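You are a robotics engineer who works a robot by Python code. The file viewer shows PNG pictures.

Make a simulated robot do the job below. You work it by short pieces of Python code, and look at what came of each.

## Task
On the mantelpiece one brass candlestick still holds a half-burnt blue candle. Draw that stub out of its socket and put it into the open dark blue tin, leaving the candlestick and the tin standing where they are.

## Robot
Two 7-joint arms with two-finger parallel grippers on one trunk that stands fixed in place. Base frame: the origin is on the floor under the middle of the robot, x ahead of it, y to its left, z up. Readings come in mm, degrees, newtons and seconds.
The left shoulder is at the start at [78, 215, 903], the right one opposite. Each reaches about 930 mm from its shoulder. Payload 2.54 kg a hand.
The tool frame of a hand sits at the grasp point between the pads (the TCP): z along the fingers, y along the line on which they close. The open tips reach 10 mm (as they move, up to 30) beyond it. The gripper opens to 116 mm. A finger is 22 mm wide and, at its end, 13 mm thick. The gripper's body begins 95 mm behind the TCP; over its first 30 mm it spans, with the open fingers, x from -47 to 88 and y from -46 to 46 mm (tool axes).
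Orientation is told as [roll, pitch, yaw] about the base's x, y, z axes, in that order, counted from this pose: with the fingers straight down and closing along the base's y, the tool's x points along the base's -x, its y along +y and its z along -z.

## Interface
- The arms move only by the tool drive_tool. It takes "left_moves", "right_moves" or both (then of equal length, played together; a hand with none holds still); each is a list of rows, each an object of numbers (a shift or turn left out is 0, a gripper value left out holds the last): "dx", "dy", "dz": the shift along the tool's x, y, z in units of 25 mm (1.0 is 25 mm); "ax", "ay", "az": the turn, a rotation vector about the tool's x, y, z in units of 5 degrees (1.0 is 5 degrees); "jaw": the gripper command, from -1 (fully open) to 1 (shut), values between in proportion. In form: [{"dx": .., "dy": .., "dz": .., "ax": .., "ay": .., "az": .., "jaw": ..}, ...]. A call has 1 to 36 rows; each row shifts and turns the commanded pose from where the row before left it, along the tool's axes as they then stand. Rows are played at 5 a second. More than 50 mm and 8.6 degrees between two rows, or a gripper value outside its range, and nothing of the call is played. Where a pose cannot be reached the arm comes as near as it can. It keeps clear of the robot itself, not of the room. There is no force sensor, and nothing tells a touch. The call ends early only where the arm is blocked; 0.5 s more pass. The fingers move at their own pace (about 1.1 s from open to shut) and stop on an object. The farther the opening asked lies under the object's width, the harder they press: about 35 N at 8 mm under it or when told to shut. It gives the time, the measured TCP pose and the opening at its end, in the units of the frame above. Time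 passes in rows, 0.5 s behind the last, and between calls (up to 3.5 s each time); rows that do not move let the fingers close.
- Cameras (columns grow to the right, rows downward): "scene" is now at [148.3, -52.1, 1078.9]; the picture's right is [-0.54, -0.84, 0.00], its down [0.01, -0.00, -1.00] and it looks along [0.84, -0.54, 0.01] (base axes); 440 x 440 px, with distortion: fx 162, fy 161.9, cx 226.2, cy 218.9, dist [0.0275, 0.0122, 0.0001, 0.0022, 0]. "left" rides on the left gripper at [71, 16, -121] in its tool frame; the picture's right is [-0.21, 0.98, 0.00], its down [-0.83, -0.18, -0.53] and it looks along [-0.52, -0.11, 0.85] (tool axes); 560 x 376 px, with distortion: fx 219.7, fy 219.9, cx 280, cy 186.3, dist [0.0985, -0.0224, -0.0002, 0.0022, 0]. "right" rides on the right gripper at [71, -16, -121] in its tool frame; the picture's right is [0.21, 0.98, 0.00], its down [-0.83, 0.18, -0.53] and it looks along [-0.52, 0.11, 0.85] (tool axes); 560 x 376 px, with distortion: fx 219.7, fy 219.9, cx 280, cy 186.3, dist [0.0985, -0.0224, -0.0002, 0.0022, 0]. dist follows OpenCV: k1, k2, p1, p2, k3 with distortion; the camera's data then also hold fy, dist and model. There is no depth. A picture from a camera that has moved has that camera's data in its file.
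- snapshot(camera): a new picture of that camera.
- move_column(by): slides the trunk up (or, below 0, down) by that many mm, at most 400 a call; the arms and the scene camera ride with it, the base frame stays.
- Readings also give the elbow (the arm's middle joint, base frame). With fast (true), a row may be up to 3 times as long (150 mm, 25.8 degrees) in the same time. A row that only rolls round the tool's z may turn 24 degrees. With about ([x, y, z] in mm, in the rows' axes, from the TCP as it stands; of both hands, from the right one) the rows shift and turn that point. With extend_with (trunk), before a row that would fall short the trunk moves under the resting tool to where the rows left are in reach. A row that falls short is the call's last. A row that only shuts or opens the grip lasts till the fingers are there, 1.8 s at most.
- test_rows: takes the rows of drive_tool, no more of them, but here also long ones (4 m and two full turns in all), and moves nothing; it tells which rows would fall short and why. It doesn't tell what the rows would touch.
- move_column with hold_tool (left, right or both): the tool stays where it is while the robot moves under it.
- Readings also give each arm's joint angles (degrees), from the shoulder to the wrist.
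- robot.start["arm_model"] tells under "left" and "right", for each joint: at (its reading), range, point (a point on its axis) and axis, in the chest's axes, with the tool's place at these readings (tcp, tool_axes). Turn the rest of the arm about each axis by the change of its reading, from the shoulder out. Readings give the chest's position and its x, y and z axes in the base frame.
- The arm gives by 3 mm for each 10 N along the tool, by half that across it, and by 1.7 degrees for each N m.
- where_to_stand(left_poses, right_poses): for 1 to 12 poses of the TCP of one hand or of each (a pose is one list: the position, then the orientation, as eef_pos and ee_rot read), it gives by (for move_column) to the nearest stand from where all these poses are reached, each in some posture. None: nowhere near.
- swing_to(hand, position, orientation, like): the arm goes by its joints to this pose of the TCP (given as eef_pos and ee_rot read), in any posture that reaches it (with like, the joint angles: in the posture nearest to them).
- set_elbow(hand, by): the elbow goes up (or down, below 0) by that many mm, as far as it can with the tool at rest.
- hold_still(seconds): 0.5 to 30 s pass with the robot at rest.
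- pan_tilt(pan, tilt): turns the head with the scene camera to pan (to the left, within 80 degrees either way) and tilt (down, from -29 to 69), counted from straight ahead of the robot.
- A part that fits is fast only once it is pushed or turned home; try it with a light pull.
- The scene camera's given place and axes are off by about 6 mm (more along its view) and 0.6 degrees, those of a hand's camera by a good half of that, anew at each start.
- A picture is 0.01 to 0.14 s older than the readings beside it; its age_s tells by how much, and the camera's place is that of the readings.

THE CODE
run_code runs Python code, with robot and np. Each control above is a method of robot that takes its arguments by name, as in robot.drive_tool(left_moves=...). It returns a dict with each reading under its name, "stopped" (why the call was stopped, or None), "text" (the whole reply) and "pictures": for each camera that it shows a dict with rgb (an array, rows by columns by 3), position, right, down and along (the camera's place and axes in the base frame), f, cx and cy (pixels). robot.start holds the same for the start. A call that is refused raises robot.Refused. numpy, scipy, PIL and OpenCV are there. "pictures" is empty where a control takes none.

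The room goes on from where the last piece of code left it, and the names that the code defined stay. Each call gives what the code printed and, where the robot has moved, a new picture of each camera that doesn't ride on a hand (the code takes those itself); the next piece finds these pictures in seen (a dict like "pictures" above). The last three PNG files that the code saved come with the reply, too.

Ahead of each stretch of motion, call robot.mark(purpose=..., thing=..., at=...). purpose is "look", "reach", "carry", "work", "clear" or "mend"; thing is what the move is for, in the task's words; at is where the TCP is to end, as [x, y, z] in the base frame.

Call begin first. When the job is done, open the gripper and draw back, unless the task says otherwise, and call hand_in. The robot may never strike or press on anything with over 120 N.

Request:
begin()

```text
The code runs in /workdir/runs/start0.
time_s: 0.0
left_eef_pos: [467.0, 214.5, 1145.2]
left_ee_rot: [0.0, 0.0, 0.0]
left_width: 116.0
left_joint angles: [163.8, 19.7, -141.6, 60.9, -28.1, 115.2, -157.5]
left_elbow: [185.7, 320.2, 1220.3]
right_eef_pos: [188.7, -500.2, 1125.2]
right_ee_rot: [0.0, 0.0, 0.0]
right_width: 116.1
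right_joint angles: [146.4, -4.0, 63.0, 81.3, 31.1, 115.2, 73.5]
right_elbow: [264.6, -210.0, 1198.3]
trunk travel left (down, up): [-140.0, 149.0]
chest position: [48.7, -0.8, 902.8]
chest axes: [[1.0, 0.0, 0.0], [0.0, 1.0, 0.0], [0.0, 0.0, 1.0]]
head pan, tilt: [-33.0, -0.4]
at 0 s; pictures: scene
```

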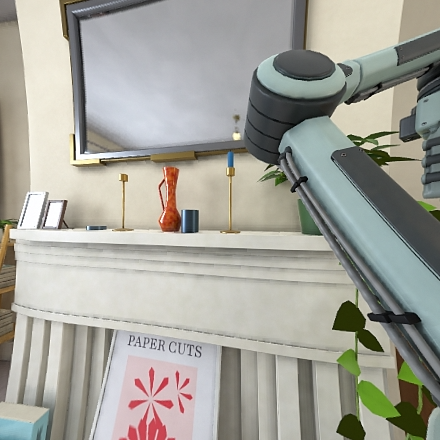

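```python
import cv2, json
from PIL import Image
print(robot.start.keys())
for k,v in robot.start.items():
    if k not in ('pictures','text'): print(k, v)
p=robot.start['pictures']['scene']
print({k:v for k,v in p.items() if k!='rgb'})
def save(rgb,name,crop=None,s=1):
    im=Image.fromarray(np.asarray(rgb).astype(np.uint8))
    if crop: im=im.crop(crop)
    im=im.resize((int(im.width*s),int(im.height*s)),Image.BICUBIC)
    im.save(name)
save(p['rgb'],'a.png',(100,130,320,260),5)
L=robot.snapshot(camera='left');R=robot.snapshot(camera='right')
save(L['pictures']['left']['rgb'],'l.png',None,2);save(R['pictures']['right']['rgb'],'r.png',None,2)
print(L['text']);print(R['text'])
```

```text
dict_keys(['stopped', 'text', 'time_s', 'left_eef_pos', 'left_ee_rot', 'left_width', 'left_joint angles', 'left_elbow', 'right_eef_pos', 'right_ee_rot', 'right_width', 'right_joint angles', 'right_elbow', 'trunk travel left (down, up)', 'chest position', 'chest axes', 'head pan, tilt', 'pictures', 'arm_model'])
stopped None
time_s 0.0
left_eef_pos [467.0, 214.5, 1145.2]
left_ee_rot [0.0, 0.0, 0.0]
left_width 116.0
left_joint angles [163.8, 19.7, -141.6, 60.9, -28.1, 115.2, -157.5]
left_elbow [185.7, 320.2, 1220.3]
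right_eef_pos [188.7, -500.2, 1125.2]
right_ee_rot [0.0, 0.0, 0.0]
right_width 116.1
right_joint angles [146.4, -4.0, 63.0, 81.3, 31.1, 115.2, 73.5]
right_elbow [264.6, -210.0, 1198.3]
trunk travel left (down, up) [-140.0, 149.0]
chest position [48.7, -0.8, 902.8]
chest axes [[1.0, 0.0, 0.0], [0.0, 1.0, 0.0], [0.0, 0.0, 1.0]]
head pan, tilt [-33.0, -0.4]
arm_model {'left': {'at': [163.83, 19.72, -141.57, 60.87, -28.15, 115.16, -157.45], 'range': [[-66.0, 170.0], [-23.0, 147.0], [-147.0, 147.0], [2.0, 144.0], [-164.0, 164.0], [-115.0, 115.0], [-172.0, 172.0]], 'point': [[30.0, 150.6, 0.0], [30.0, 215.0, 0.0], [57.5, 250.4, 94.9], [138.0, 321.4, 316.1], [225.6, 295.3, 378.4], [418.9, 215.1, 476.7], [418.9, 215.0, 421.7]], 'axis': [[0.0, -1.0, 0.0], [-0.9604, 0.0, 0.2785], [-0.2622, -0.3374, -0.9041], [0.5234, 0.7374, -0.427], [-0.8359, 0.3469, -0.4255], [0.3833, 0.9236, 0.0], [-0.0003, 0.0002, 1.0]], 'slides': [False, False, False, False, False, False, False], 'tcp': [418.9, 215.0, 241.7], 'tool_axes': [[-1.0, -0.0001, -0.0003], [-0.0001, 1.0, -0.0002], [0.0003, -0.0002, -1.0]]}, 'right': {'at': [146.38, -3.96, 62.95, 81.29, 31.06, 115.16, 73.49], 'range': [[-66.0, 170.0], [-23.0, 147.0], [-147.0, 147.0], [2.0, 144.0], [-164.0, 164.0], [-115.0, 115.0], [-172.0, 172.0]], 'point': [[30.0, -150.6, 0.0], [30.0, -215.0, 0.0], [88.0, -207.8, 87.2], [216.4, -208.6, 296.8], [200.4, -299.0, 358.6], [141.0, -499.6, 456.9], [141.0, -499.6, 401.9]], 'axis': [[0.0, -1.0, 0.0], [0.8327, 0.0, -0.5537], [0.5523, 0.069, 0.8308], [0.7591, -0.4536, -0.467], [-0.257, -0.8678, 0.4253], [0.9588, -0.284, -0.0001], [-0.0001, -0.0001, -1.0]], 'slides': [False, False, False, False, False, False, False], 'tcp': [141.0, -499.6, 221.9], 'tool_axes': [[-1.0, -0.0002, 0.0001], [-0.0002, 1.0, -0.0001], [-0.0001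, -0.0001, -1.0]]}}
{'position': array([ 148.3,  -52.1, 1078.9]), 'right': array([-0.5445, -0.8387,  0.    ]), 'down': array([ 0.0054, -0.0035, -1.    ]), 'along': array([ 0.8387, -0.5445,  0.0064]), 'f': 162.0, 'cx': 226.2, 'cy': 218.9, 'fy': 161.9, 'dist': array([0.0275, 0.0122, 0.0001, 0.0022, 0.    ]), 'model': 'radial', 'age_s': 0.038}
taken
taken
at 0 s; pictures: a.png, l.png, r.png
```

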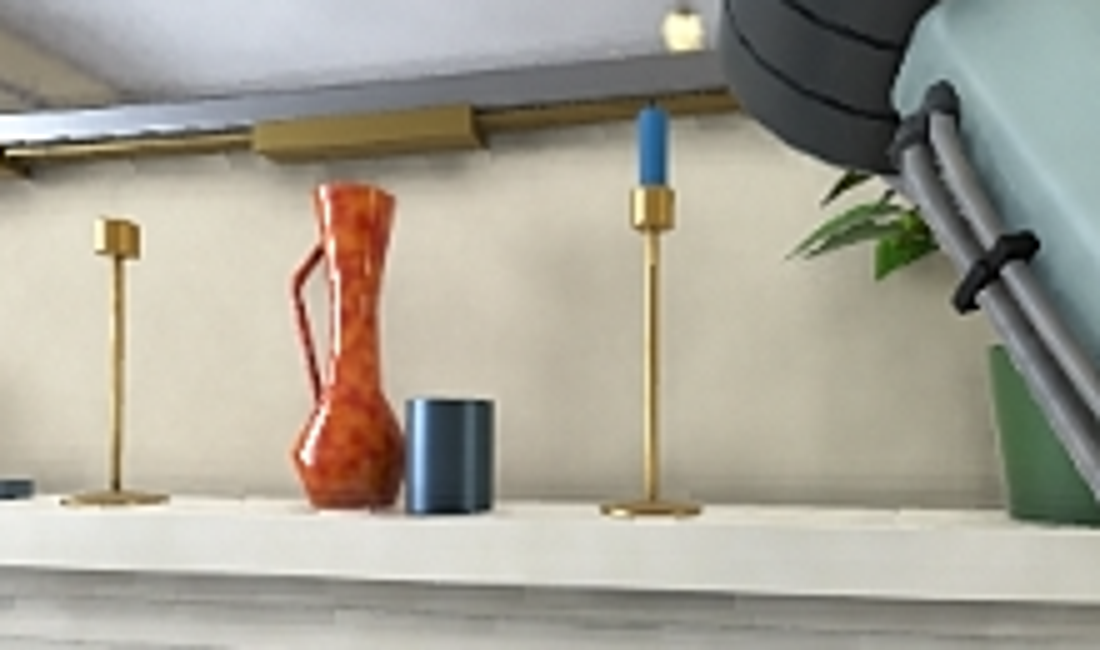

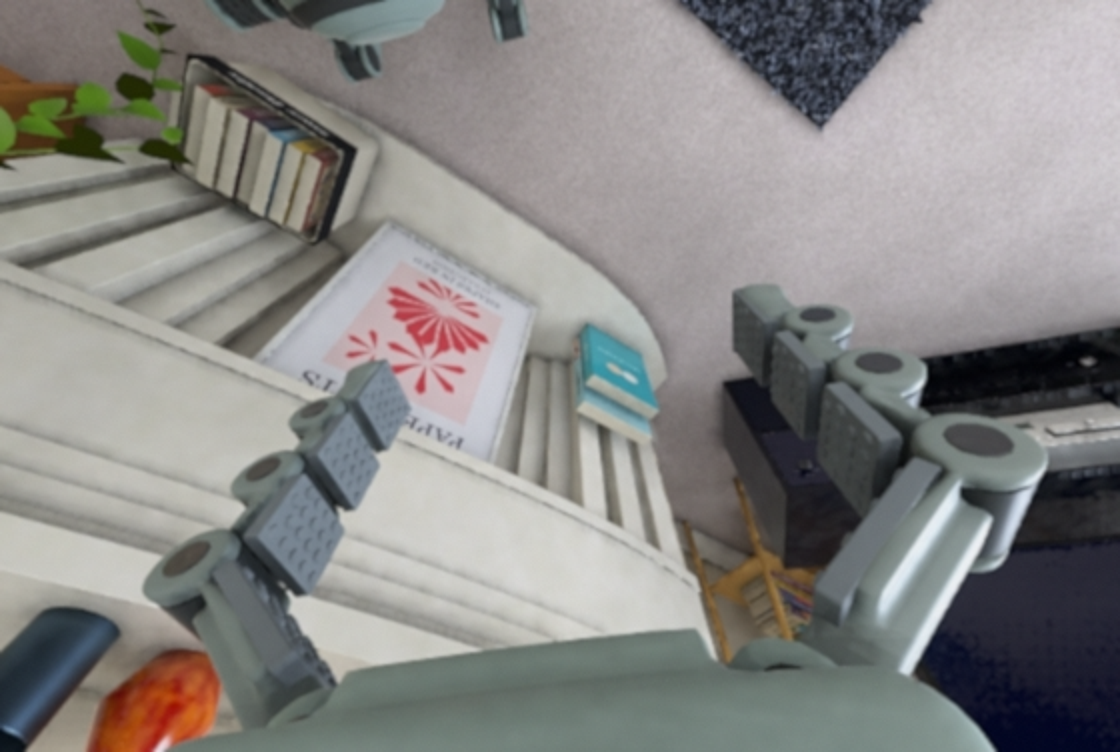

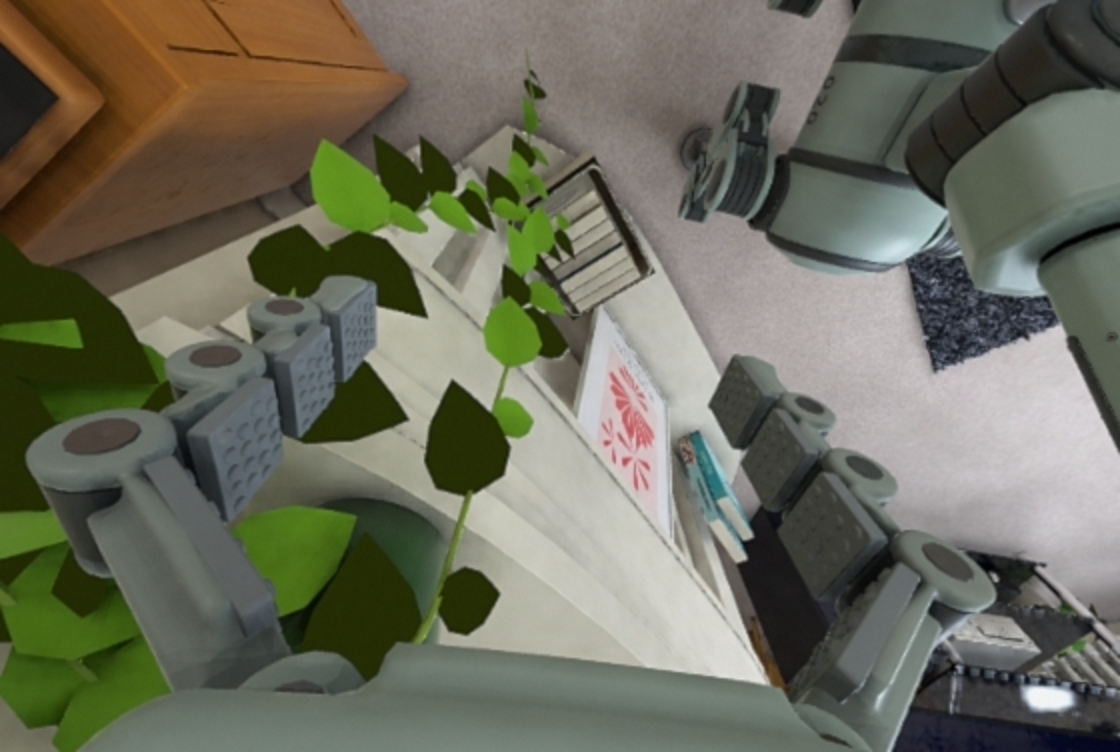

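```python
from scipy.spatial.transform import Rotation as Rot
from scipy.optimize import least_squares
def Kof(p): return np.array([[p['f'],0,p['cx']],[0,p.get('fy',p['f']),p['cy']],[0,0,1.]])
def Rof(p): return np.array([p['right'],p['down'],p['along']]).T
def ray(p,u,v):
    x=cv2.undistortPointsIter(np.array([[[u,v]]],float),Kof(p),np.array(p['dist'],float),None,None,(cv2.TERM_CRITERIA_COUNT|cv2.TERM_CRITERIA_EPS,100,1e-10))[0,0]
    d=Rof(p)@np.array([x[0],x[1],1]); return np.array(p['position'],float),d/np.linalg.norm(d)
def proj(p,X):
    X=np.atleast_2d(np.array(X,float)); c=(X-p['position'])@Rof(p)
    uv,_=cv2.projectPoints(c,np.zeros(3),np.zeros(3),Kof(p),np.array(p['dist'],float)); return uv[:,0,:]
def tri(rs):
    A=np.zeros((3,3));b=np.zeros(3)
    for o,d in rs:
        M=np.eye(3)-np.outer(d,d);A+=M;b+=M@o
    X=np.linalg.solve(A,b)
    return X,[np.linalg.norm((np.eye(3)-np.outer(d,d))@(X-o)) for o,d in rs]
def onz(r,z):
    o,d=r; return o+d*(z-o[2])/d[2]
S0=robot.start['pictures']['scene'];L0=L['pictures']['left'];R0=R['pictures']['right']
print({k:v for k,v in L0.items() if k!='rgb'})
save(L0['rgb'],'l.png',(0,250,160,376),7)
save(S0['rgb'],'a.png',(150,140,260,250),9)
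save(S0['rgb'],'b.png',None,2.5)
```

```text
{'position': array([ 395.5,  230.2, 1265.2]), 'right': array([ 2.143e-01,  9.768e-01, -3.000e-04]), 'down': array([ 0.8256, -0.1809,  0.5344]), 'along': array([ 0.522 , -0.1147, -0.8452]), 'f': 219.7, 'cx': 280.0, 'cy': 186.3, 'fy': 219.9, 'dist': array([ 0.0985, -0.0224, -0.0002,  0.0022,  0.    ]), 'model': 'radial', 'age_s': 0.022}
at 0 s; pictures: l.png, a.png, b.png
```

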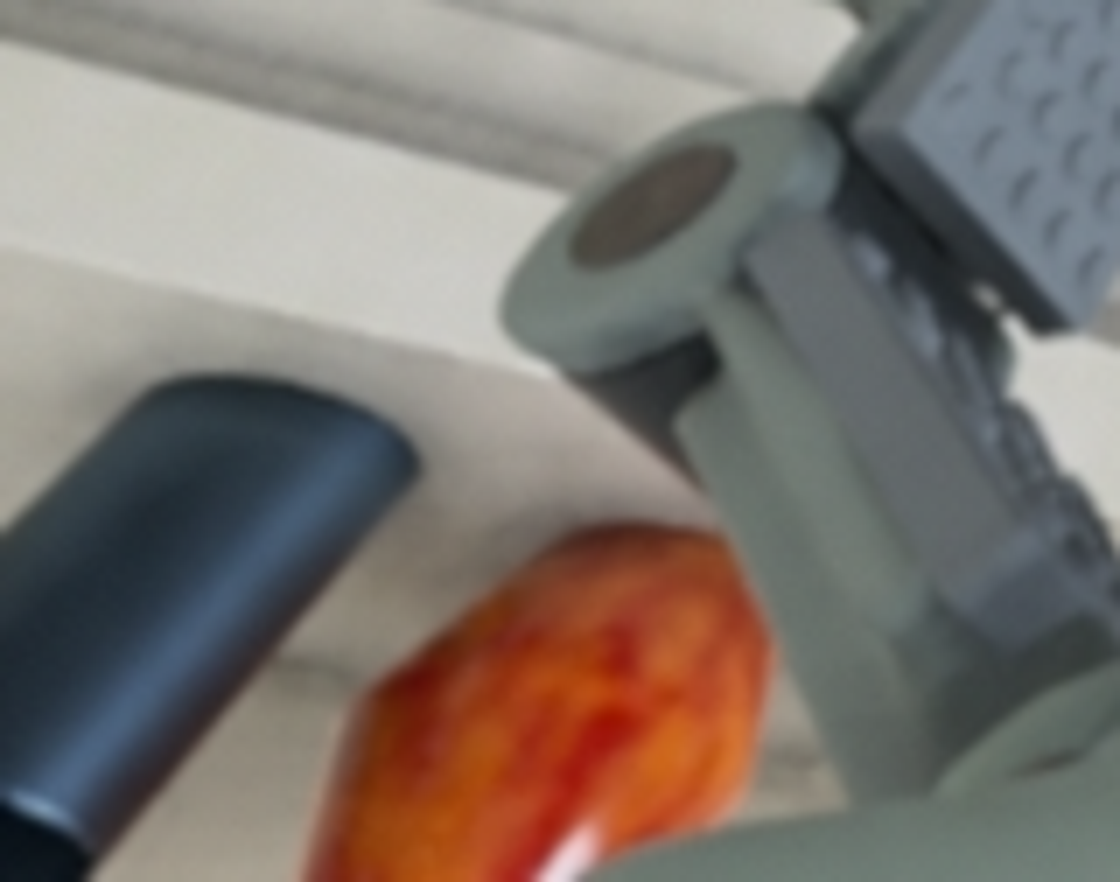

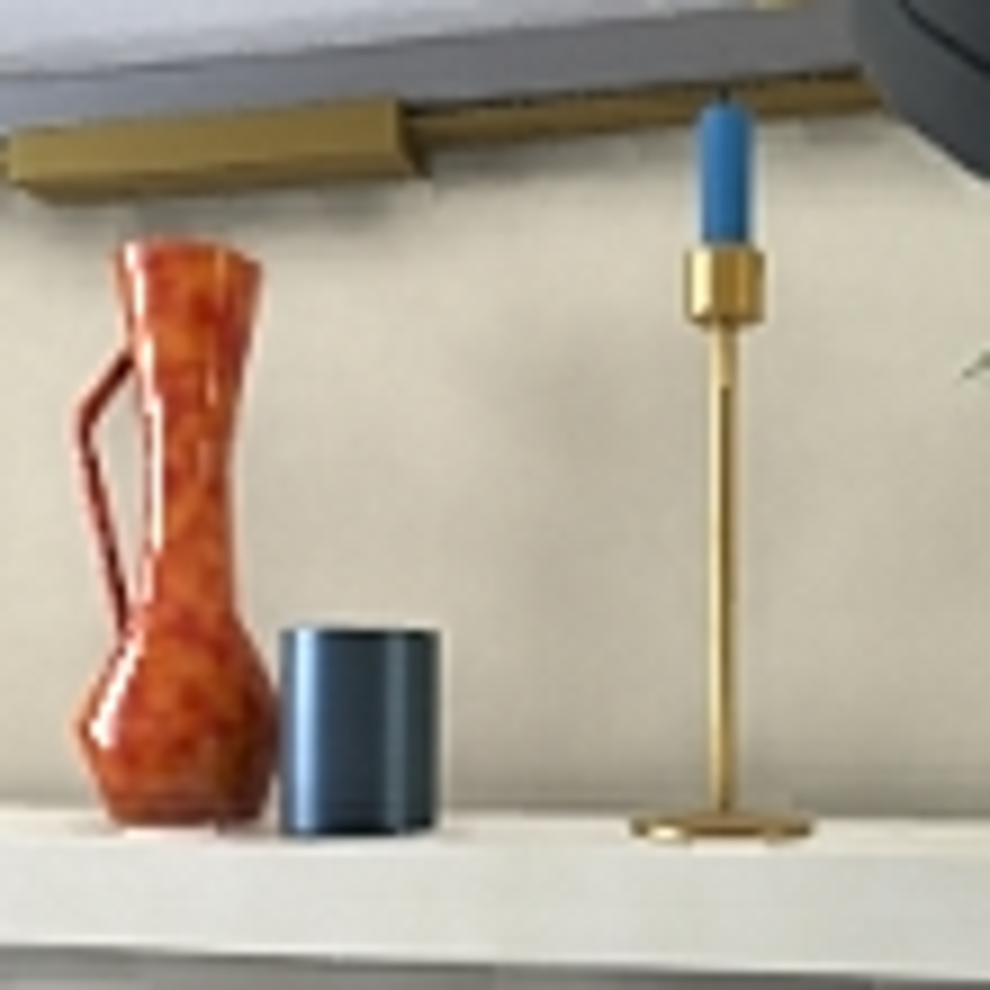

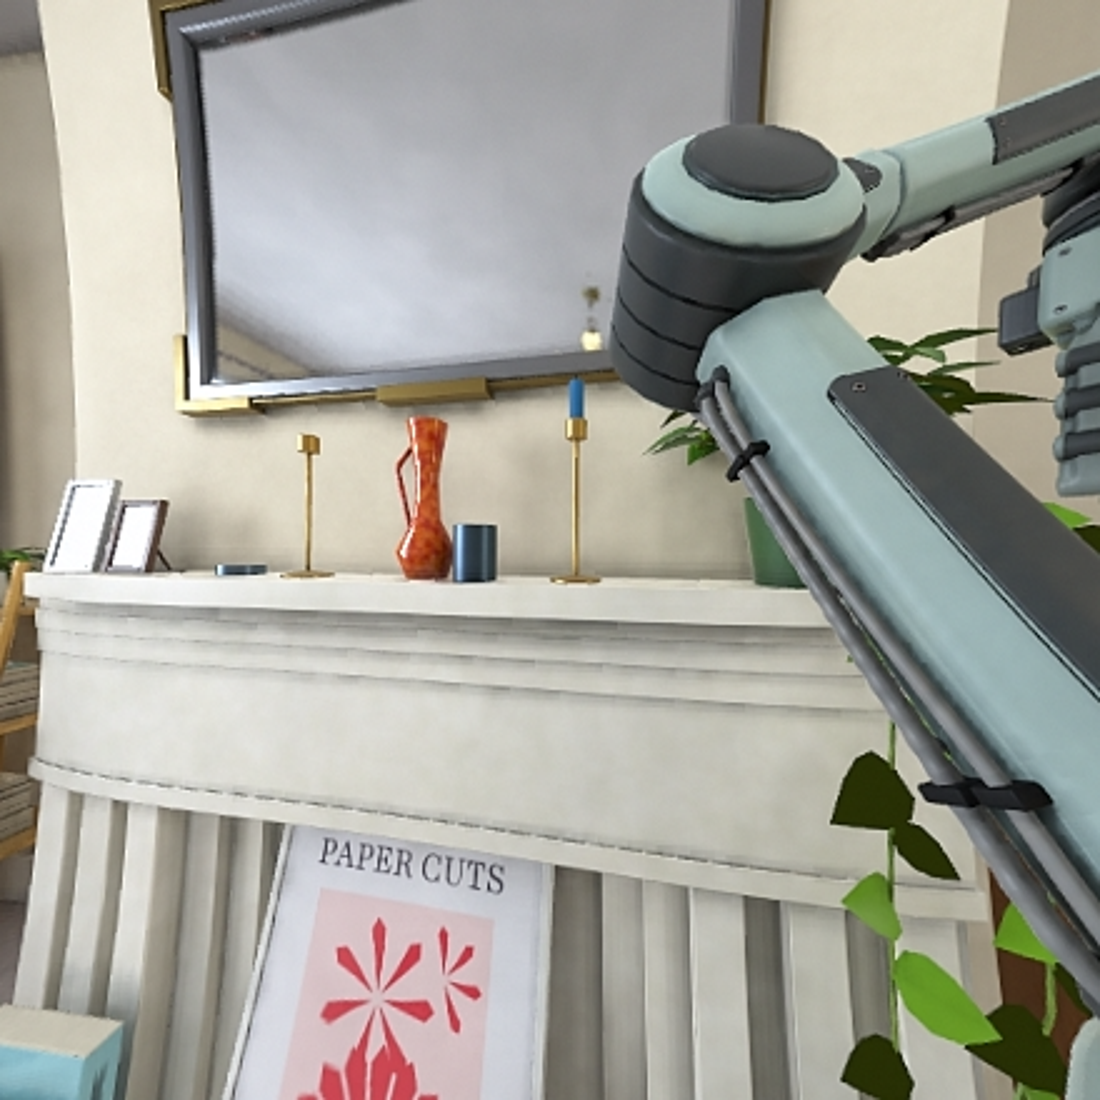

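```python
def sp(x,y): return ray(S0,150+x/9-.5,140+y/9-.5)
def lp(x,y): return ray(L0,x/7-.5,250+y/7-.5)
X,e=tri([sp(360,831),lp(280,450)]);print('tin base',X,e)
V,e=tri([sp(186,822),lp(610,610)]);print('vase base',V,e)
for z in (1025,1030,1035,1040,1045):
    print(z,'cs',onz(sp(723,830),z),'tin',onz(sp(360,831),z), 'edgeL',onz(lp(0,245),z),onz(lp(540,378),z))
d=np.linalg.norm(X-S0['position']);print(d)
for nm,a,b in [('tin w',(281,730),(440,730)),('tin h',(360,628),(360,831))]:
    print(nm,np.arccos(sp(*a)[1]@sp(*b)[1])*d)
for nm,a,b in [('candle w',(698,180),(751,180)),('socket w',(686,290),(765,290)),('stem',(710,600),(735,600)),('base',(630,828),(817,828))]:
    print(nm,np.arccos(sp(*a)[1]@sp(*b)[1]))
for y in (105,246,322,815,835): print(y,sp(724,y)[1])
```

```text
tin base [ 698.10801796 -255.21972098 1037.70297414] [np.float64(0.8647853950627707), np.float64(0.8647853950627075)]
vase base [ 769.54853645 -209.22404267 1043.31914446] [np.float64(5.775723200030076), np.float64(5.775723200029789)]
1025 cs [ 760.76393918 -469.50777302 1025.        ] tin [ 854.81206221 -312.53965238 1025.        ] edgeL [ 628.85291183 -280.75112354 1025.        ] [ 705.3941083  -205.36550503 1025.        ]
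1030 cs [ 703.94910252 -430.78720038 1030.        ] tin [ 789.27290987 -288.3801299  1030.        ] edgeL [ 623.99544073 -270.11517176 1030.        ] [ 698.94335667 -196.29877928 1030.        ]
1035 cs [ 647.13426586 -392.06662775 1035.        ] tin [ 723.73375753 -264.22060741 1035.        ] edgeL [ 619.13796962 -259.47921998 1035.        ] [ 692.49260504 -187.23205353 1035.        ]
1040 cs [ 590.3194292  -353.34605511 1040.        ] tin [ 658.19460519 -240.06108493 1040.        ] edgeL [ 614.28049852 -248.8432682  1040.        ] [ 686.04185341 -178.16532778 1040.        ]
1045 cs [ 533.50459254 -314.62548247 1045.        ] tin [ 592.65545285 -215.90156244 1045.        ] edgeL [ 609.42302741 -238.20731642 1045.        ] [ 679.59110178 -169.09860203 1045.        ]
587.5743975045199
tin w 60.817267613340896
tin h 79.66273841297576
candle w 0.03398133317417457
socket w 0.05184908601063324
stem 0.017076702579270315
base 0.12754858257379684
105 [ 0.76072129 -0.51876366  0.39011202]
246 [ 0.78501186 -0.53554562  0.31136355]
322 [ 0.79632105 -0.54335376  0.2657809 ]
815 [ 0.82434634 -0.56264461 -0.06232296]
835 [ 0.82357234 -0.56210661 -0.07592595]
at 0 s; pictures: none, as the robot has not moved
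```

```python
AM=robot.start['arm_model']
R00=np.diag([-1.,1,-1])
def Rfrom(rpy): return Rot.from_euler('xyz',rpy,degrees=True).as_matrix()@R00
def rpyof(Rm): return Rot.from_matrix(Rm@R00.T).as_euler('xyz',degrees=True)
def fk(h,q,chest):
    m=AM[h];Rm=np.eye(3);t=np.zeros(3);pts=[]
    for i in range(7):
        a=np.array(m['axis'][i]);a=a/np.linalg.norm(a);p=np.array(m['point'][i])
        pts.append(Rm@p+t+chest)
        Ri=Rot.from_rotvec(a*np.radians(q[i]-m['at'][i])).as_matrix()
        t=t+Rm@(p-Ri@p);Rm=Rm@Ri
    return Rm@np.array(m['tcp'])+t+chest, Rm@np.array(m['tool_axes']).T, np.array(pts)
def toolR(az,pitch,up=True):
    a,t=np.radians([az,pitch]);z=np.array([np.cos(a)*np.cos(t),np.sin(a)*np.cos(t),-np.sin(t)])
    x=np.array([np.cos(a)*np.sin(t),np.sin(a)*np.sin(t),np.cos(t)])*(1 if up else -1)
    return np.array([x,np.cross(z,x),z]).T
def ik(h,P,Rm,chest,q0,w=0.02):
    rg=np.array(AM[h]['range']);q0=np.clip(q0,rg[:,0]+.01,rg[:,1]-.01)
    def f(q):
        p,r,_=fk(h,q,chest)
        return np.r_[p-P,Rot.from_matrix(r@Rm.T).as_rotvec()*300,w*(q-q0)]
    s=least_squares(f,q0,bounds=(rg[:,0],rg[:,1]));return s.x,np.linalg.norm(s.fun[:6])
np.set_printoptions(precision=1,suppress=True,linewidth=160)
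ch=np.array([48.7,-.8,902.8+140])
rng=np.random.default_rng(0)
for h,P,Rm,nm in [('left',[610,-368,1300],toolR(-48,15,True),'L candle up'),('left',[610,-368,1300],toolR(-48,15,False),'L candle down'),('left',[698,-255,1130],toolR(-45,15,True),'L tin up'),('right',[610,-368,1170],toolR(-10,0,False),'R stem down'),('right',[610,-368,1140],toolR(-10,0,True),'R stem up')]:
    print(nm,rpyof(Rm));q0=np.array(AM[h]['at']);rg=np.array(AM[h]['range'])
    for k in range(7):
        q,e=ik(h,np.array(P,float),Rm,ch,q0 if k==0 else rng.uniform(rg[:,0],rg[:,1]))
        if e<2: print('  ',k,q,round(e,1),'elbow',fk(h,q,ch)[2][3],'dq',np.abs(q-q0).max().round())
# plant, mantel edge from right camera
def rp(x,y): return ray(R0,x/2-.5,y/2-.5)
def sb(x,y): return ray(S0,x/2.5-.5,y/2.5-.5)
print('edge',[onz(rp(*a),1037) for a in [(300,452),(380,480),(470,530),(600,625),(680,680)]])
print('edgeL',[onz(ray(L0,x/2-.5,y/2-.5),1037) for x,y in [(0,570),(150,608),(350,665)]])
print('pot',[onz(rp(*a),1037) for a in [(330,500),(380,500),(420,520),(445,545)]])
print('leaf',tri([sb(862,790),rp(465,440)]),tri([sb(935,990),rp(512,335)]),tri([sb(872,905),rp(513,417)]))
for a in [(645,452),(690,460),(745,497),(757,583),(1050,398),(995,330)]: print(a,sb(*a)[1]*600+S0['position'])
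```

```text
L candle up [ -0.  75. 132.]
   0 [ 150.2  -23.  -130.7   48.8  -19.4   20.5   10.8] 0.1 elbow [ 247.2   63.5 1310.7] dq 168.0
   1 [ 150.2  -23.  -130.7   48.8  -19.4   20.5   10.8] 0.1 elbow [ 247.2   63.5 1310.7] dq 168.0
   2 [ 109.7  -23.   -49.2   48.8 -129.9   57.7   26.6] 0.1 elbow [ 372.    63.4 1161.7] dq 184.0
   5 [ 109.7  -23.   -49.3   48.8 -129.9   57.7   26.6] 0.0 elbow [ 372.    63.4 1161.8] dq 184.0
L candle down [  0. -75. -48.]
   0 [ 147.   -20.8 -123.6   48.7  -36.3   22.3 -160. ] 0.0 elbow [ 262.9   74.4 1306.3] dq 93.0
   1 [ 116.1  -19.1  -63.    48.8 -116.9   51.6 -148.5] 0.0 elbow [ 366.7   83.  1193.7] dq 89.0
   2 [ 125.8  -16.1  -82.1   48.8  -97.8   42.  -144.4] 0.0 elbow [ 345.3   97.9 1238.4] dq 73.0
   4 [109.8 -23.  -49.4  48.7  50.2 -57.6  26.6] 0.0 elbow [ 371.8   63.4 1162.1] dq 184.0
L tin up [ -0.  75. 135.]
   0 [ 133.5   -4.6 -127.4   74.8   46.6   -9.9  -78.3] 0.0 elbow [ 339.4  170.1 1273. ] dq 125.0
   2 [ 140.7  -11.4 -139.6   74.8  -13.6   -6.3   -4.7] 0.0 elbow [ 306.3  132.2 1296.5] dq 153.0
   6 [  74.9  -11.6  -40.2   74.8   30.9  -60.4 -163.8] 0.0 elbow [411.3 131.2 969.1] dq 176.0
solution.py:74: UserWarning: Gimbal lock detected. Setting third angle to zero since it is not possible to uniquely determine all angles.
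R stem down [-10. -90.   0.]
   0 [159.8 -23.  141.4 126.9 154.8  54.8  47.6] 0.0 elbow [ 206.5  -90.6 1344.3] dq 124.0
   1 [ 148.8   78.5 -128.8  126.9   25.9  -56.7   79. ] 0.0 elbow [ 133.5 -555.7 1108.9] dq 192.0
   3 [ -28.4  102.    48.   126.9 -154.2   56.4 -100.2] 0.0 elbow [ 131.9 -555.1 1113.1] dq 185.0
   5 [-66.   99.1  88.9 126.9  26.5 -59.7  71.9] 0.0 elbow [ 147.7 -558.1 1073.1] dq 212.0
R stem up [-170.   90.    0.]
   1 [ 46.6   0.8  21.5 128.8   5.6 -85.  164.6] 0.0 elbow [ 345.5 -228.3  815.8] dq 200.0
   2 [ 155.5  -23.   141.4  128.8  159.    59.5 -134.6] 0.0 elbow [ 228.7  -90.6 1333.8] dq 208.0
   3 [ -48.    98.5   64.4  128.8 -159.6   57.5   79.5] 0.0 elbow [ 136.  -559.3 1082.8] dq 194.0
   4 [  38.4   32.2    6.9  128.8 -164.    78.6   17.4] 0.0 elbow [ 277.5 -404.2  824. ] dq 195.0
   5 [ -66.    97.7   83.6  128.8 -159.3   58.4   76.5] 0.0 elbow [ 140.6 -559.9 1067.9] dq 212.0
   6 [ -20.5  103.    34.   128.8 -160.9   55.2   87.3] 0.0 elbow [ 125.6 -554.3 1120.7] dq 192.0
edge [array([ 337.2, -630.7, 1037. ]), array([ 352.3, -583.7, 1037. ]), array([ 389.7, -521.3, 1037. ]), array([ 484.5, -400.5, 1037. ]), array([ 551.9, -306.2, 1037. ])]
edgeL [array([ 617.2, -255.2, 1037. ]), array([ 689. , -186.7, 1037. ]), array([ 820.3,  -74.2, 1037. ])]
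pot [array([ 377.2, -615.1, 1037. ]), array([ 371.2, -583.5, 1037. ]), array([ 386.1, -556.4, 1037. ]), array([ 409.5, -537.2, 1037. ])]
leaf (array([ 386. , -543.9,  869.3]), [np.float64(53.98530073251706), np.float64(53.98530073251717)]) (array([ 334.4, -515.5,  734.7]), [np.float64(48.50720828721533), np.float64(48.50720828721548)]) (array([ 374.3, -492.5,  809.6]), [np.float64(70.00918977900587), np.float64(70.00918977900574)])
(645, 452) [ 568.7 -456.6 1218.9]
(690, 460) [ 526.6 -500.4 1204.8]
(745, 497) [ 476.4 -549.2 1151.4]
(757, 583) [ 466.1 -559.3 1036.6]
(1050, 398) [ 237.4 -629.  1217.5]
(995, 330) [ 265.5 -603.1 1285.4]
at 0 s; pictures: none, as the robot has not moved
```

```python
robot.mark(purpose="reach",thing="blue candle stub",at=[189,-500,1270])
r=robot.move_column(by=145,hold_tool='left')
print(r['text'])
S1=robot.snapshot(camera='scene')['pictures']['scene']
print({k:v for k,v in S1.items() if k!='rgb'})
save(S1['rgb'],'a.png',(150,180,260,290),9)
save(S1['rgb'],'b.png',None,2.5)
R1=robot.snapshot(camera='right')['pictures']['right'];save(R1['rgb'],'r.png',None,2)
```

```text
time_s: 2.8
left_eef_pos: [466.2, 215.1, 1144.3]
left_ee_rot: [0.0, 0.0, 0.0]
left_width: 116.0
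left_joint angles: [166.1, 29.3, -145.6, 91.4, -32.0, 92.8, -149.7]
left_elbow: [169.1, 378.8, 1344.7]
right_eef_pos: [189.4, -499.1, 1269.3]
right_ee_rot: [0.0, 0.0, 0.0]
right_width: 116.1
right_joint angles: [146.3, -3.9, 62.9, 81.3, 31.1, 115.1, 73.4]
right_elbow: [266.3, -206.1, 1343.8]
trunk travel left (down, up): [-285.0, 4.0]
chest position: [47.9, -2.4, 1048.8]
chest axes: [[1.0, 0.0, -0.0001], [0.0, 1.0, 0.0], [0.0001, 0.0, 1.0]]
head pan, tilt: [-33.0, -0.4]
{'position': array([ 148.3,  -52.2, 1223.6]), 'right': array([-0.5, -0.8,  0. ]), 'down': array([ 0., -0., -1.]), 'along': array([ 0.8, -0.5,  0. ]), 'f': 162.0, 'cx': 226.2, 'cy': 218.9, 'fy': 161.9, 'dist': array([0., 0., 0., 0., 0.]), 'model': 'radial', 'age_s': 0.031}
at 3 s; pictures: scene, a.png, b.png, r.png
```

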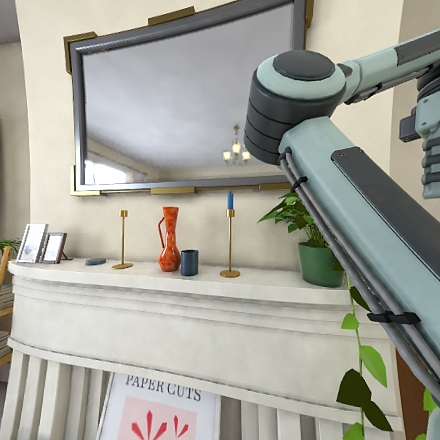

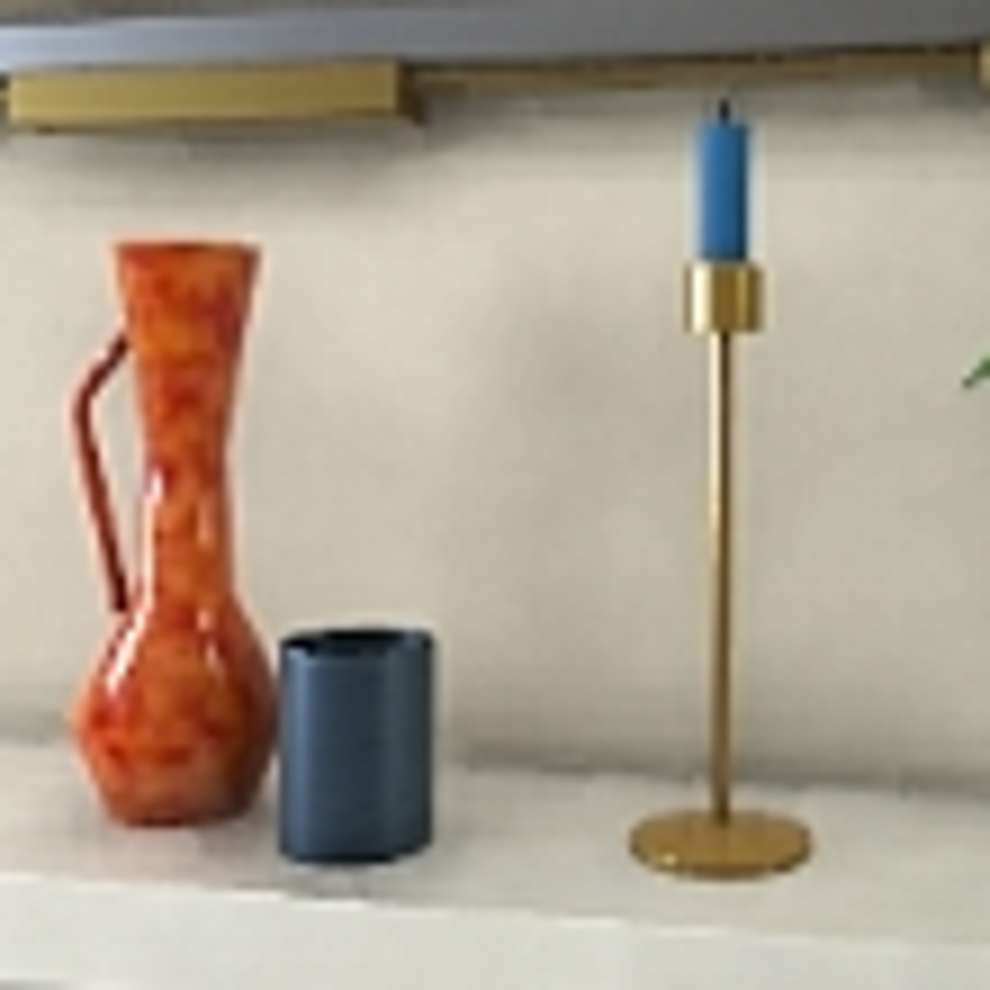

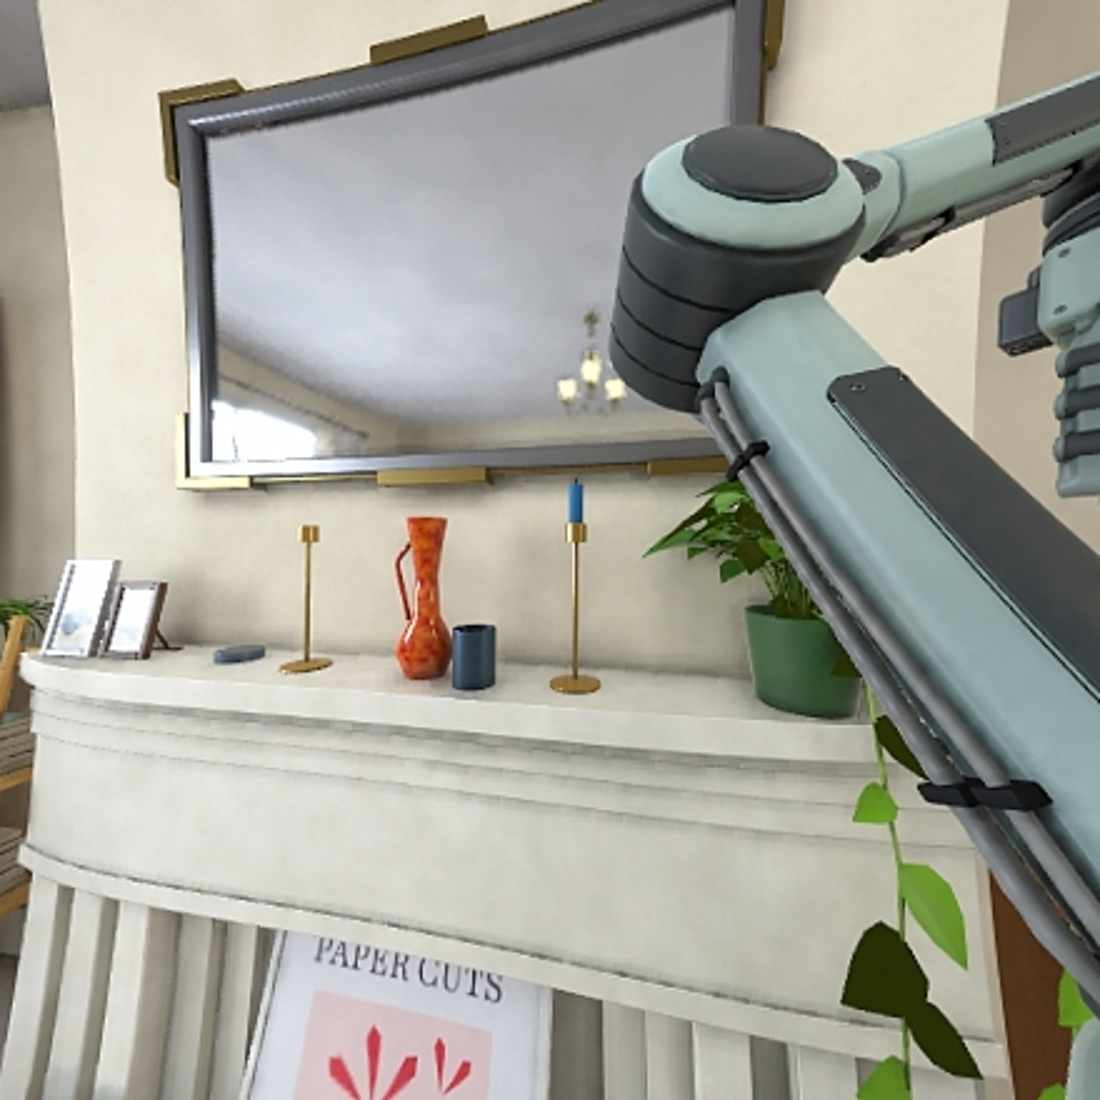

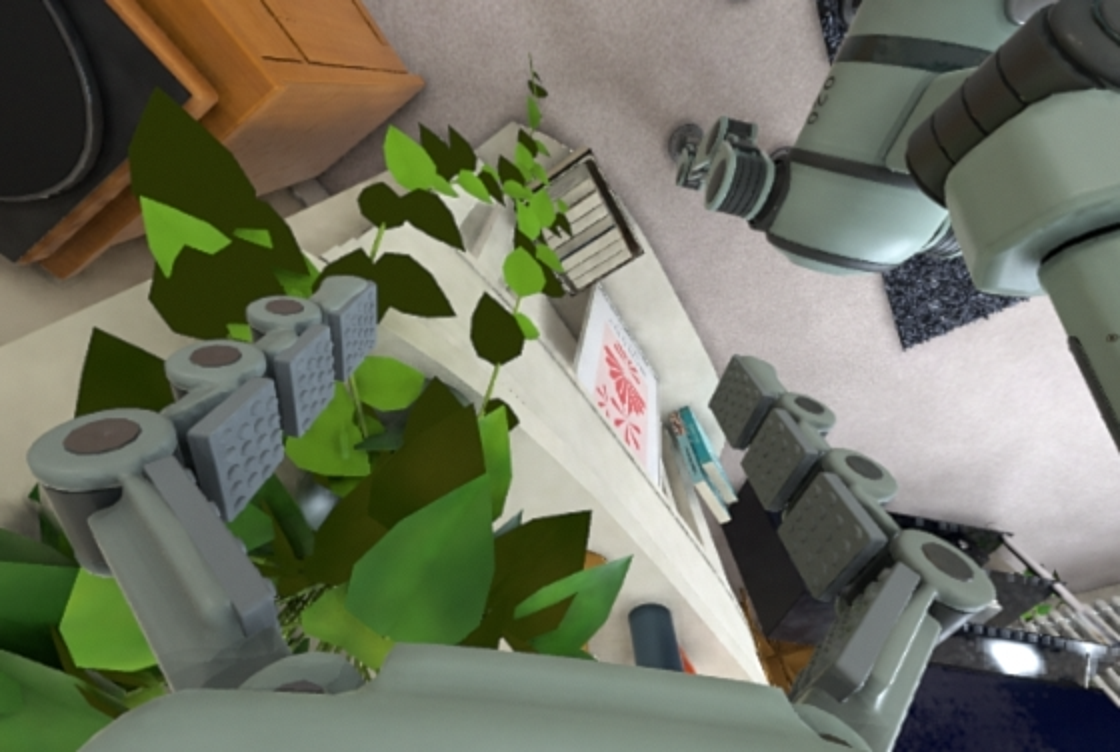

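```python
def sq(x,y): return ray(S1,150+x/9-.5,180+y/9-.5)
def sb1(x,y): return ray(S1,x/2.5-.5,y/2.5-.5)
for nm,a,b in [('candle top',(725,108),(723,123)),('sock top',(726,250),(724,263)),('sock bot',(726,319),(724,333)),('stem foot',(723,819),(721,828)),('base',(723,826),(721,843)),('tin top',(360,629),(357,643)),('tin bot',(360,830),(356,848)),('vase top',(188,250),(187,245)),('mirror clip',(402,100),(399,62)),('mirror clip b',(428,176),(424,122)),('leaf',(966,378),(963,386))]:
    X,e=tri([sp(*a),sq(*b)]);print(nm,X,np.round(e,1))
for nm,a,b in [('mirror BL',(177,410),(178,488)),('cs2',(308,573),(306,664)),('potrim L',(744,498),(745,610))]:
    X,e=tri([sb(*a),sb1(*b)]);print(nm,X,np.round(e,1))
zm=1035
print('wall',[onz(sq(*a),zm) for a in [(30,738),(500,775),(900,800)]])
print('edge',[onz(sq(*a),zm) for a in [(0,872),(350,903),(700,930),(980,950)]])
print('pot',onz(sb1(808,700),zm))
def rp1(x,y): return ray(R1,x/2-.5,y/2-.5)
print('tin',tri([sq(356,848),lp(280,450),rp1(650,612)]))
print('leaf',tri([sq(963,386),rp1(631,556)]))
```

```text
candle top [ 614.7 -370.3 1316.9] [0.2 0.2]
sock top [ 615.6 -371.5 1262.8] [0.3 0.3]
sock bot [ 614.  -370.4 1235.6] [0.3 0.3]
stem foot [ 623.9 -375.7 1041.4] [0.4 0.4]
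base [ 614.  -369.  1039.5] [0.4 0.4]
tin top [ 692.2 -252.1 1115.7] [0.4 0.4]
tin bot [ 689.4 -251.1 1038. ] [0.5 0.5]
vase top [ 759.7 -204.4 1272.1] [0.2 0.2]
mirror clip [ 771.1 -300.6 1359.8] [0.7 0.7]
mirror clip b [ 795.6 -323.1 1338.2] [0.9 0.9]
leaf [ 571.1 -455.  1214.9] [0.5 0.5]
mirror BL [1194.9  133.7 1341.4] [0. 0.]
cs2 [ 923.4  -60.5 1043.9] [0.6 0.6]
potrim L [ 465.7 -531.5 1147.6] [0.4 0.4]
wall [array([ 951. , -176.1, 1035. ]), array([ 759. , -344.5, 1035. ]), array([ 630.7, -473.3, 1035. ])]
edge [array([ 746.8, -134.9, 1035. ]), array([ 643.9, -231.8, 1035. ]), array([ 556.7, -321. , 1035. ]), array([ 494.8, -388. , 1035. ])]
pot [ 421.4 -593.1 1035. ]
tin (array([ 700.6, -258.4, 1033.3]), [np.float64(3.5678200911534033), np.float64(3.4785817183743437), np.float64(4.349336651199317)])
leaf (array([ 445.8, -369.4, 1184.8]), [np.float64(40.793834397924634), np.float64(40.79383439792445)])
at 3 s; pictures: none, as the robot has not moved
```

```python
from scipy.spatial.transform import Slerp
import warnings; warnings.filterwarnings('ignore')
def jaw(w): return float(np.clip(1-2*w/116,-1,1))
def pose(r,h): return np.array(r[h+'_eef_pos'],float),Rfrom(r[h+'_ee_rot'])
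def rows(P0,R0_,poses,jaws=None):
    out=[]
    for i,(P,Rm) in enumerate(poses):
        d=R0_.T@(P-P0)/25;a=np.degrees(Rot.from_matrix(R0_.T@Rm).as_rotvec())/5
        row=dict(dx=float(d[0]),dy=float(d[1]),dz=float(d[2]),ax=float(a[0]),ay=float(a[1]),az=float(a[2]))
        if jaws is not None and jaws[i] is not None: row['jaw']=jaws[i]
        out.append(row);P0,R0_=P,Rm
    return out
def ease(n):
    t=np.arange(1,n+1)/n; return 0.5-0.5*np.cos(np.pi*t)
def bez(pts,s):
    pts=[np.array(p,float) for p in pts]
    while len(pts)>1: pts=[a*(1-s)+b*s for a,b in zip(pts[:-1],pts[1:])]
    return pts[0]
def path(pts,Ra,Rb,n,rf=lambda s:s):
    sl=Slerp([0,1],Rot.from_matrix([Ra,Rb]))
    return [(bez(pts,s),sl(np.clip(rf(s),0,1)).as_matrix()) for s in ease(n)]
def stat(rw): return max(25*np.linalg.norm([q['dx'],q['dy'],q['dz']]) for q in rw),max(5*np.linalg.norm([q['ax'],q['ay'],q['az']]) for q in rw)
C=np.array([614.5,-370.5])
RL=toolR(-48,10,False);RR=toolR(-20,60,False)
PL,RL0=pose(r,'left');PR,RR0=pose(r,'right')
GL=np.r_[C,1180];GR=np.r_[C,1305]
preL=GL-RL[:,2]*85;preR=GR-RR[:,2]*65
n=22
pl=path([PL,[480,-130,1190],preL],RL0,RL,n)
pr=path([PR,[250,-320,1390],preR],RR0,RR,n,rf=lambda s:1-(1-s)**2)
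rl=rows(PL,RL0,pl,[jaw(116-(116-55)*s) for s in ease(n)]);rr=rows(PR,RR0,pr,[jaw(116-(116-55)*min(1,2*s)) for s in ease(n)])
print(preL,preR,stat(rl),stat(rr))
print(robot.test_rows(left_moves=rl,right_moves=rr)['text'])
ch=np.array(r['chest position'])
for h,pp in (('left',pl),('right',pr)):
    q=np.array(r[h+'_joint angles'])
    for i,(P,Rm) in enumerate(pp):
        q,e=ik(h,P,Rm,ch,q)
        if i%3==0: k=fk(h,q,ch)[2];print(h,i,P,q,round(e,1),k[3],k[5])
```

```text
[ 558.5 -308.3 1194.8] [ 584.  -359.4 1361.3] (np.float64(39.54916208294348), np.float64(6.487809380984224)) (np.float64(33.123976788318835), np.float64(3.324881195780545))
right hand would fall short: row 11, 12, 13 (row 11: joint 2, 6 at its end (1 is at the shoulder); short by 21.0 mm and 2.0 degrees; another posture of the arm reaches the last pose; with extend_with the robot looks for a place from which the rows are in reach)
left 0 [ 466.3  211.6 1144.8] [ 166.3   29.5 -145.5   91.7  -32.    92.4 -149.7] 0.0 [ 167.6  375.2 1346.1] [ 464.9  212.3 1379.8]
left 3 [ 468.8  161.4 1151.3] [ 167.1   27.4 -141.6   94.2  -30.6   85.9 -147.4] 0.0 [ 163.9  362.9 1353.6] [ 444.8  172.9 1384.8]
left 6 [ 476.    65.4 1163.1] [ 167.8   22.6 -134.6   97.4  -29.9   72.  -143.8] 0.0 [ 161.2  334.2 1366.9] [ 409.5  101.7 1385.6]
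left 9 [ 489.9  -50.2 1176. ] [ 167.7   15.  -128.5   99.4  -33.1   52.2 -139.9] 0.0 [ 163.3  288.1 1380.3] [ 376.6   22.9 1368.4]
left 12 [ 510.5 -158.7 1186.1] [ 167.9    4.4 -128.    99.4  -40.    28.7 -135. ] 0.0 [ 163.2  223.7 1388.7] [ 363.8  -45.3 1330.5]
left 15 [ 533.3 -241.8 1191.9] [ 170.    -9.3 -134.2   96.7  -53.8    4.8 -120.1] 0.0 [ 151.2  141.6 1384.2] [ 374.5  -95.5 1284.6]
left 18 [ 551.5 -291.8 1194.2] [ 166.4  -16.3 -136.2   92.8   -4.7  -10.5 -172. ] 0.0 [ 170.   100.9 1368.1] [ 394.2 -126.  1248.8]
left 21 [ 558.5 -308.3 1194.8] [ 163.9  -18.1 -136.5   90.9   -7.1  -15.  -172. ] 0.0 [ 182.8   91.  1360.4] [ 403.7 -136.3 1235.6]
right 0 [ 190.  -497.3 1270.5] [146.7  -4.9  63.4  82.   30.8 115.   74.2] 0.0 [ 262.8 -205.2 1346.4] [ 188.8 -497.1 1505.5]
right 3 [ 200.7 -472.  1287.5] [152.7 -10.5  69.5  82.4  29.4 115.   84.2] 0.0 [ 231.  -172.1 1360.9] [ 182.3 -468.3 1521.8]
right 6 [ 231.7 -428.4 1316.9] [160.6 -18.4  79.2  82.2  31.2 115.  102. ] 0.0 [ 186.8 -125.6 1369.1] [ 183.3 -416.3 1546.5]
right 9 [ 291.6 -385.7 1345.3] [161.6 -23.   84.4  79.   40.2 115.  119.4] 5.1 [ 180.3  -99.  1362.4] [ 214.9 -368.1 1568.4]
right 12 [ 379.3 -359.3 1362.6] [154.1 -23.   82.3  71.5  54.5 115.  133.7] 11.4 [ 219.4  -98.9 1346.8] [ 285.7 -337.5 1580.7]
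right 15 [ 476.8 -352.3 1366.8] [143.8 -21.5  76.5  63.9  69.4 113.3 144.8] 0.0 [ 270.6 -107.  1320. ] [ 369.2 -313.8 1572. ]
right 18 [ 554.3 -356.3 1363.6] [140.4 -15.4  79.7  50.   75.  109.5 156.2] 0.0 [ 293.3 -143.6 1315.3] [ 444.1 -316.2 1567.2]
right 21 [ 584.  -359.4 1361.3] [139.3 -11.6  81.   42.2  76.8 108.2 161.2] 0.0 [ 301.6 -166.2 1313.7] [ 473.5 -319.2 1564.8]
at 3 s; pictures: scene
```

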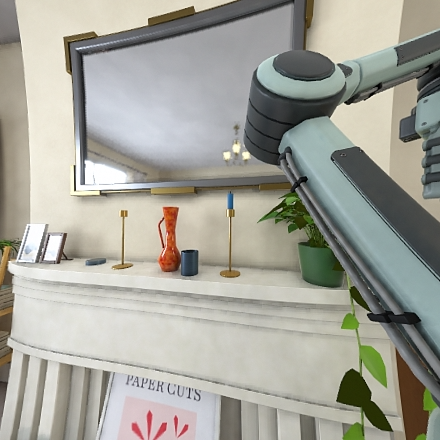

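```python
T=np.array([695.,-254.])
for az,th,cp,pw in [(-20,50,[260,-340,1370],2),(-15,50,[260,-340,1370],2),(-10,55,[260,-340,1360],3),(-10,50,[260,-340,1370],3),(-15,45,[260,-340,1370],2)]:
    RR=toolR(az,th,False);preR=GR-RR[:,2]*65
    pr=path([PR,cp,preR],RR0,RR,n,rf=lambda s:1-(1-s)**pw)
    ext=[(GR,RR),(GR+[0,0,40],RR),(np.r_[T,1250],RR),(np.r_[T,1140],RR)]
    rr=rows(PR,RR0,pr+ext)
    t=robot.test_rows(right_moves=rr)['text']
    print(az,th,stat(rr[:n]),t)
    q=np.array(r['right_joint angles'])
    for i,(P,Rm) in enumerate(pr+ext):
        q,e=ik('right',P,Rm,ch,q)
        if i in(9,12,21,22,23,25): k=fk('right',q,ch)[2];print('   ',i,P,q,round(e,1),k[3])
```

```text
-20 50 (np.float64(32.10250935205266), np.float64(4.1216603386428865)) right hand would fall short: row 11, 12, 13, 14, 15, 16 (row 11: joint 2, 6 at its end (1 is at the shoulder); short by 29.0 mm and 3.0 degrees; another posture of the arm reaches the last pose; with extend_with the robot looks for a place from which the rows are in reach)
    9 [ 294.9 -394.9 1334.4] [153.4 -23.   70.6  85.6  50.8 115.  110.7] 7.6 [ 219.3  -98.  1346.5]
    12 [ 380.4 -367.2 1350.8] [144.8 -23.   66.2  80.7  68.  115.  124.6] 22.6 [ 260.9  -97.5 1322.7]
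    21 [ 575.2 -356.2 1354.8] [129.  -19.3  60.8  63.3  93.5 107.8 150.8] 0.0 [ 332.8 -118.2 1268. ]
    22 [ 614.5 -370.5 1305. ] [123.1 -19.9  62.6  67.2  95.8 102.5 149.6] 0.0 [ 353.6 -115.  1239.5]
    23 [ 614.5 -370.5 1345. ] [127.8 -15.6  62.6  56.5  95.9 104.1 154.7] 0.0 [ 342.5 -140.6 1265.6]
    25 [ 695. -254. 1140.] [ 84.6 -23.   27.   81.9 128.6 109.7 167.4] 0.0 [ 403.8  -89.  1035.6]
-15 50 (np.float64(31.953575409567136), np.float64(3.9434616978424604)) right hand would fall short: row 11, 12, 13, 14, 15 (row 11: joint 2, 6 at its end (1 is at the shoulder); short by 20.0 mm and 2.0 degrees; another posture of the arm reaches the last pose; with extend_with the robot looks for a place from which the rows are in reach)
    9 [ 294.7 -395.5 1334.4] [155.4 -23.   73.2  85.6  50.  115.  108.9] 4.3 [ 209.8  -98.3 1350.9]
    12 [ 379.9 -368.6 1350.8] [147.1 -23.   69.4  81.   67.2 115.  121.5] 18.2 [ 250.7  -97.9 1329.4]
    21 [ 574.1 -359.7 1354.8] [131.4 -18.8  65.1  63.5  92.6 107.2 146. ] 0.0 [ 325.1 -121.8 1278.2]
    22 [ 614.5 -370.5 1305. ] [125.6 -19.7  67.   67.3  95.  101.8 144.8] 0.0 [ 346.4 -116.8 1250.5]
    23 [ 614.5 -370.5 1345. ] [129.9 -15.3  66.9  56.6  95.  103.6 150.1] 0.0 [ 335.6 -142.9 1274.4]
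    25 [ 695. -254. 1140.] [ 85.1 -23.   29.   82.9 130.7 110.1 162.4] 0.0 [ 404.1  -89.6 1038.5]
-10 55 (np.float64(32.297931825498), np.float64(4.001285317031968)) right hand would fall short: row 11, 12, 13 (row 11: joint 2, 6 at its end (1 is at the shoulder); short by 10.0 mm and 1.0 degrees; another posture of the arm reaches the last pose; with extend_with the robot looks for a place from which the rows are in reach)
    9 [ 295.4 -396.3 1330.1] [155.5 -23.   72.9  87.3  51.4 115.  106.7] 3.0 [ 209.4  -98.3 1351.1]
    12 [ 381.4 -370.4 1347.6] [149.1 -23.   73.   80.8  65.4 115.  119.5] 12.4 [ 242.2  -98.3 1334.6]
    21 [ 577.8 -364.  1358.2] [137.4 -14.4  75.8  53.6  85.5 107.5 146. ] 0.0 [ 306.8 -149.1 1305.4]
    22 [ 614.5 -370.5 1305. ] [131.6 -16.8  77.3  60.   87.2 102.1 143.4] 0.0 [ 329.6 -135.2 1278.5]
    23 [ 614.5 -370.5 1345. ] [135.3 -11.4  77.3  47.8  87.4 104.5 149.7] 0.0 [ 318.8 -167.3 1298.5]
    25 [ 695. -254. 1140.] [ 89.9 -23.   35.3  78.  128.2 112.1 157.1] 0.0 [ 404.6  -91.3 1064.7]
-10 50 (np.float64(31.833449248281156), np.float64(4.532165616616555)) right hand would fall short: row 11, 12, 13, 14, 15 (row 11: joint 2, 6 at its end (1 is at the shoulder); short by 20.0 mm and 2.0 degrees; another posture of the arm reaches the last pose; with extend_with the robot looks for a place from which the rows are in reach)
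    9 [ 294.6 -396.2 1334.4] [154.9 -23.   70.2  89.   55.  115.  105.5] 4.8 [ 211.5  -98.  1350.1]
    12 [ 379.6 -370.1 1350.8] [147.4 -23.   68.8  83.8  70.3 115.  117.5] 16.9 [ 249.2  -97.8 1330.3]
    21 [ 573.4 -363.2 1354.8] [133.3 -17.7  68.4  63.1  92.6 107.3 141.4] 0.0 [ 319.4 -128.6 1286.8]
    22 [ 614.5 -370.5 1305. ] [127.5 -19.   70.3  67.   95.  102.  140.2] 0.0 [ 341.1 -121.5 1259.6]
    23 [ 614.5 -370.5 1345. ] [131.6 -14.5  70.2  56.4  94.9 103.7 145.7] 0.0 [ 330.4 -148.  1281.8]
    25 [ 695. -254. 1140.] [ 85.9 -23.   31.3  83.5 132.5 110.7 157.3] 0.0 [ 404.5  -90.2 1042.6]
-15 45 (np.float64(31.581046219473723), np.float64(4.378301570604887)) right hand would fall short: row 11, 12, 13, 14, 15, 16, 17 (row 11: joint 2, 6 at its end (1 is at the shoulder); short by 29.0 mm and 4.0 degrees; another posture of the arm reaches the last pose; with extend_with the robot looks for a place from which the rows are in reach)
    9 [ 294.  -395.3 1333.6] [153.9 -23.   69.7  87.9  53.5 115.  106.8] 7.0 [ 216.5  -97.9 1347.8]
    12 [ 378.3 -368.2 1349.2] [144.5 -23.   64.6  84.8  72.2 115.  118.8] 23.6 [ 261.9  -97.3 1321.9]
    21 [ 570.1 -358.6 1351. ] [126.  -20.5  57.   71.9 100.2 108.1 142.8] 0.0 [ 341.3 -110.6 1253.9]
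    22 [ 614.5 -370.5 1305. ] [120.4 -20.6  59.2  73.7 103.2 102.6 142.8] 0.0 [ 360.6 -110.1 1226.2]
    23 [ 614.5 -370.5 1345. ] [125.  -16.9  59.1  64.1 103.1 103.8 147.4] 0.0 [ 350.3 -132.  1252.2]
    25 [ 695. -254. 1140.] [ 81.3 -23.   25.6  88.  134.  108.  162.6] 0.0 [ 402.4  -88.6 1017.1]
at 3 s; pictures: scene
```

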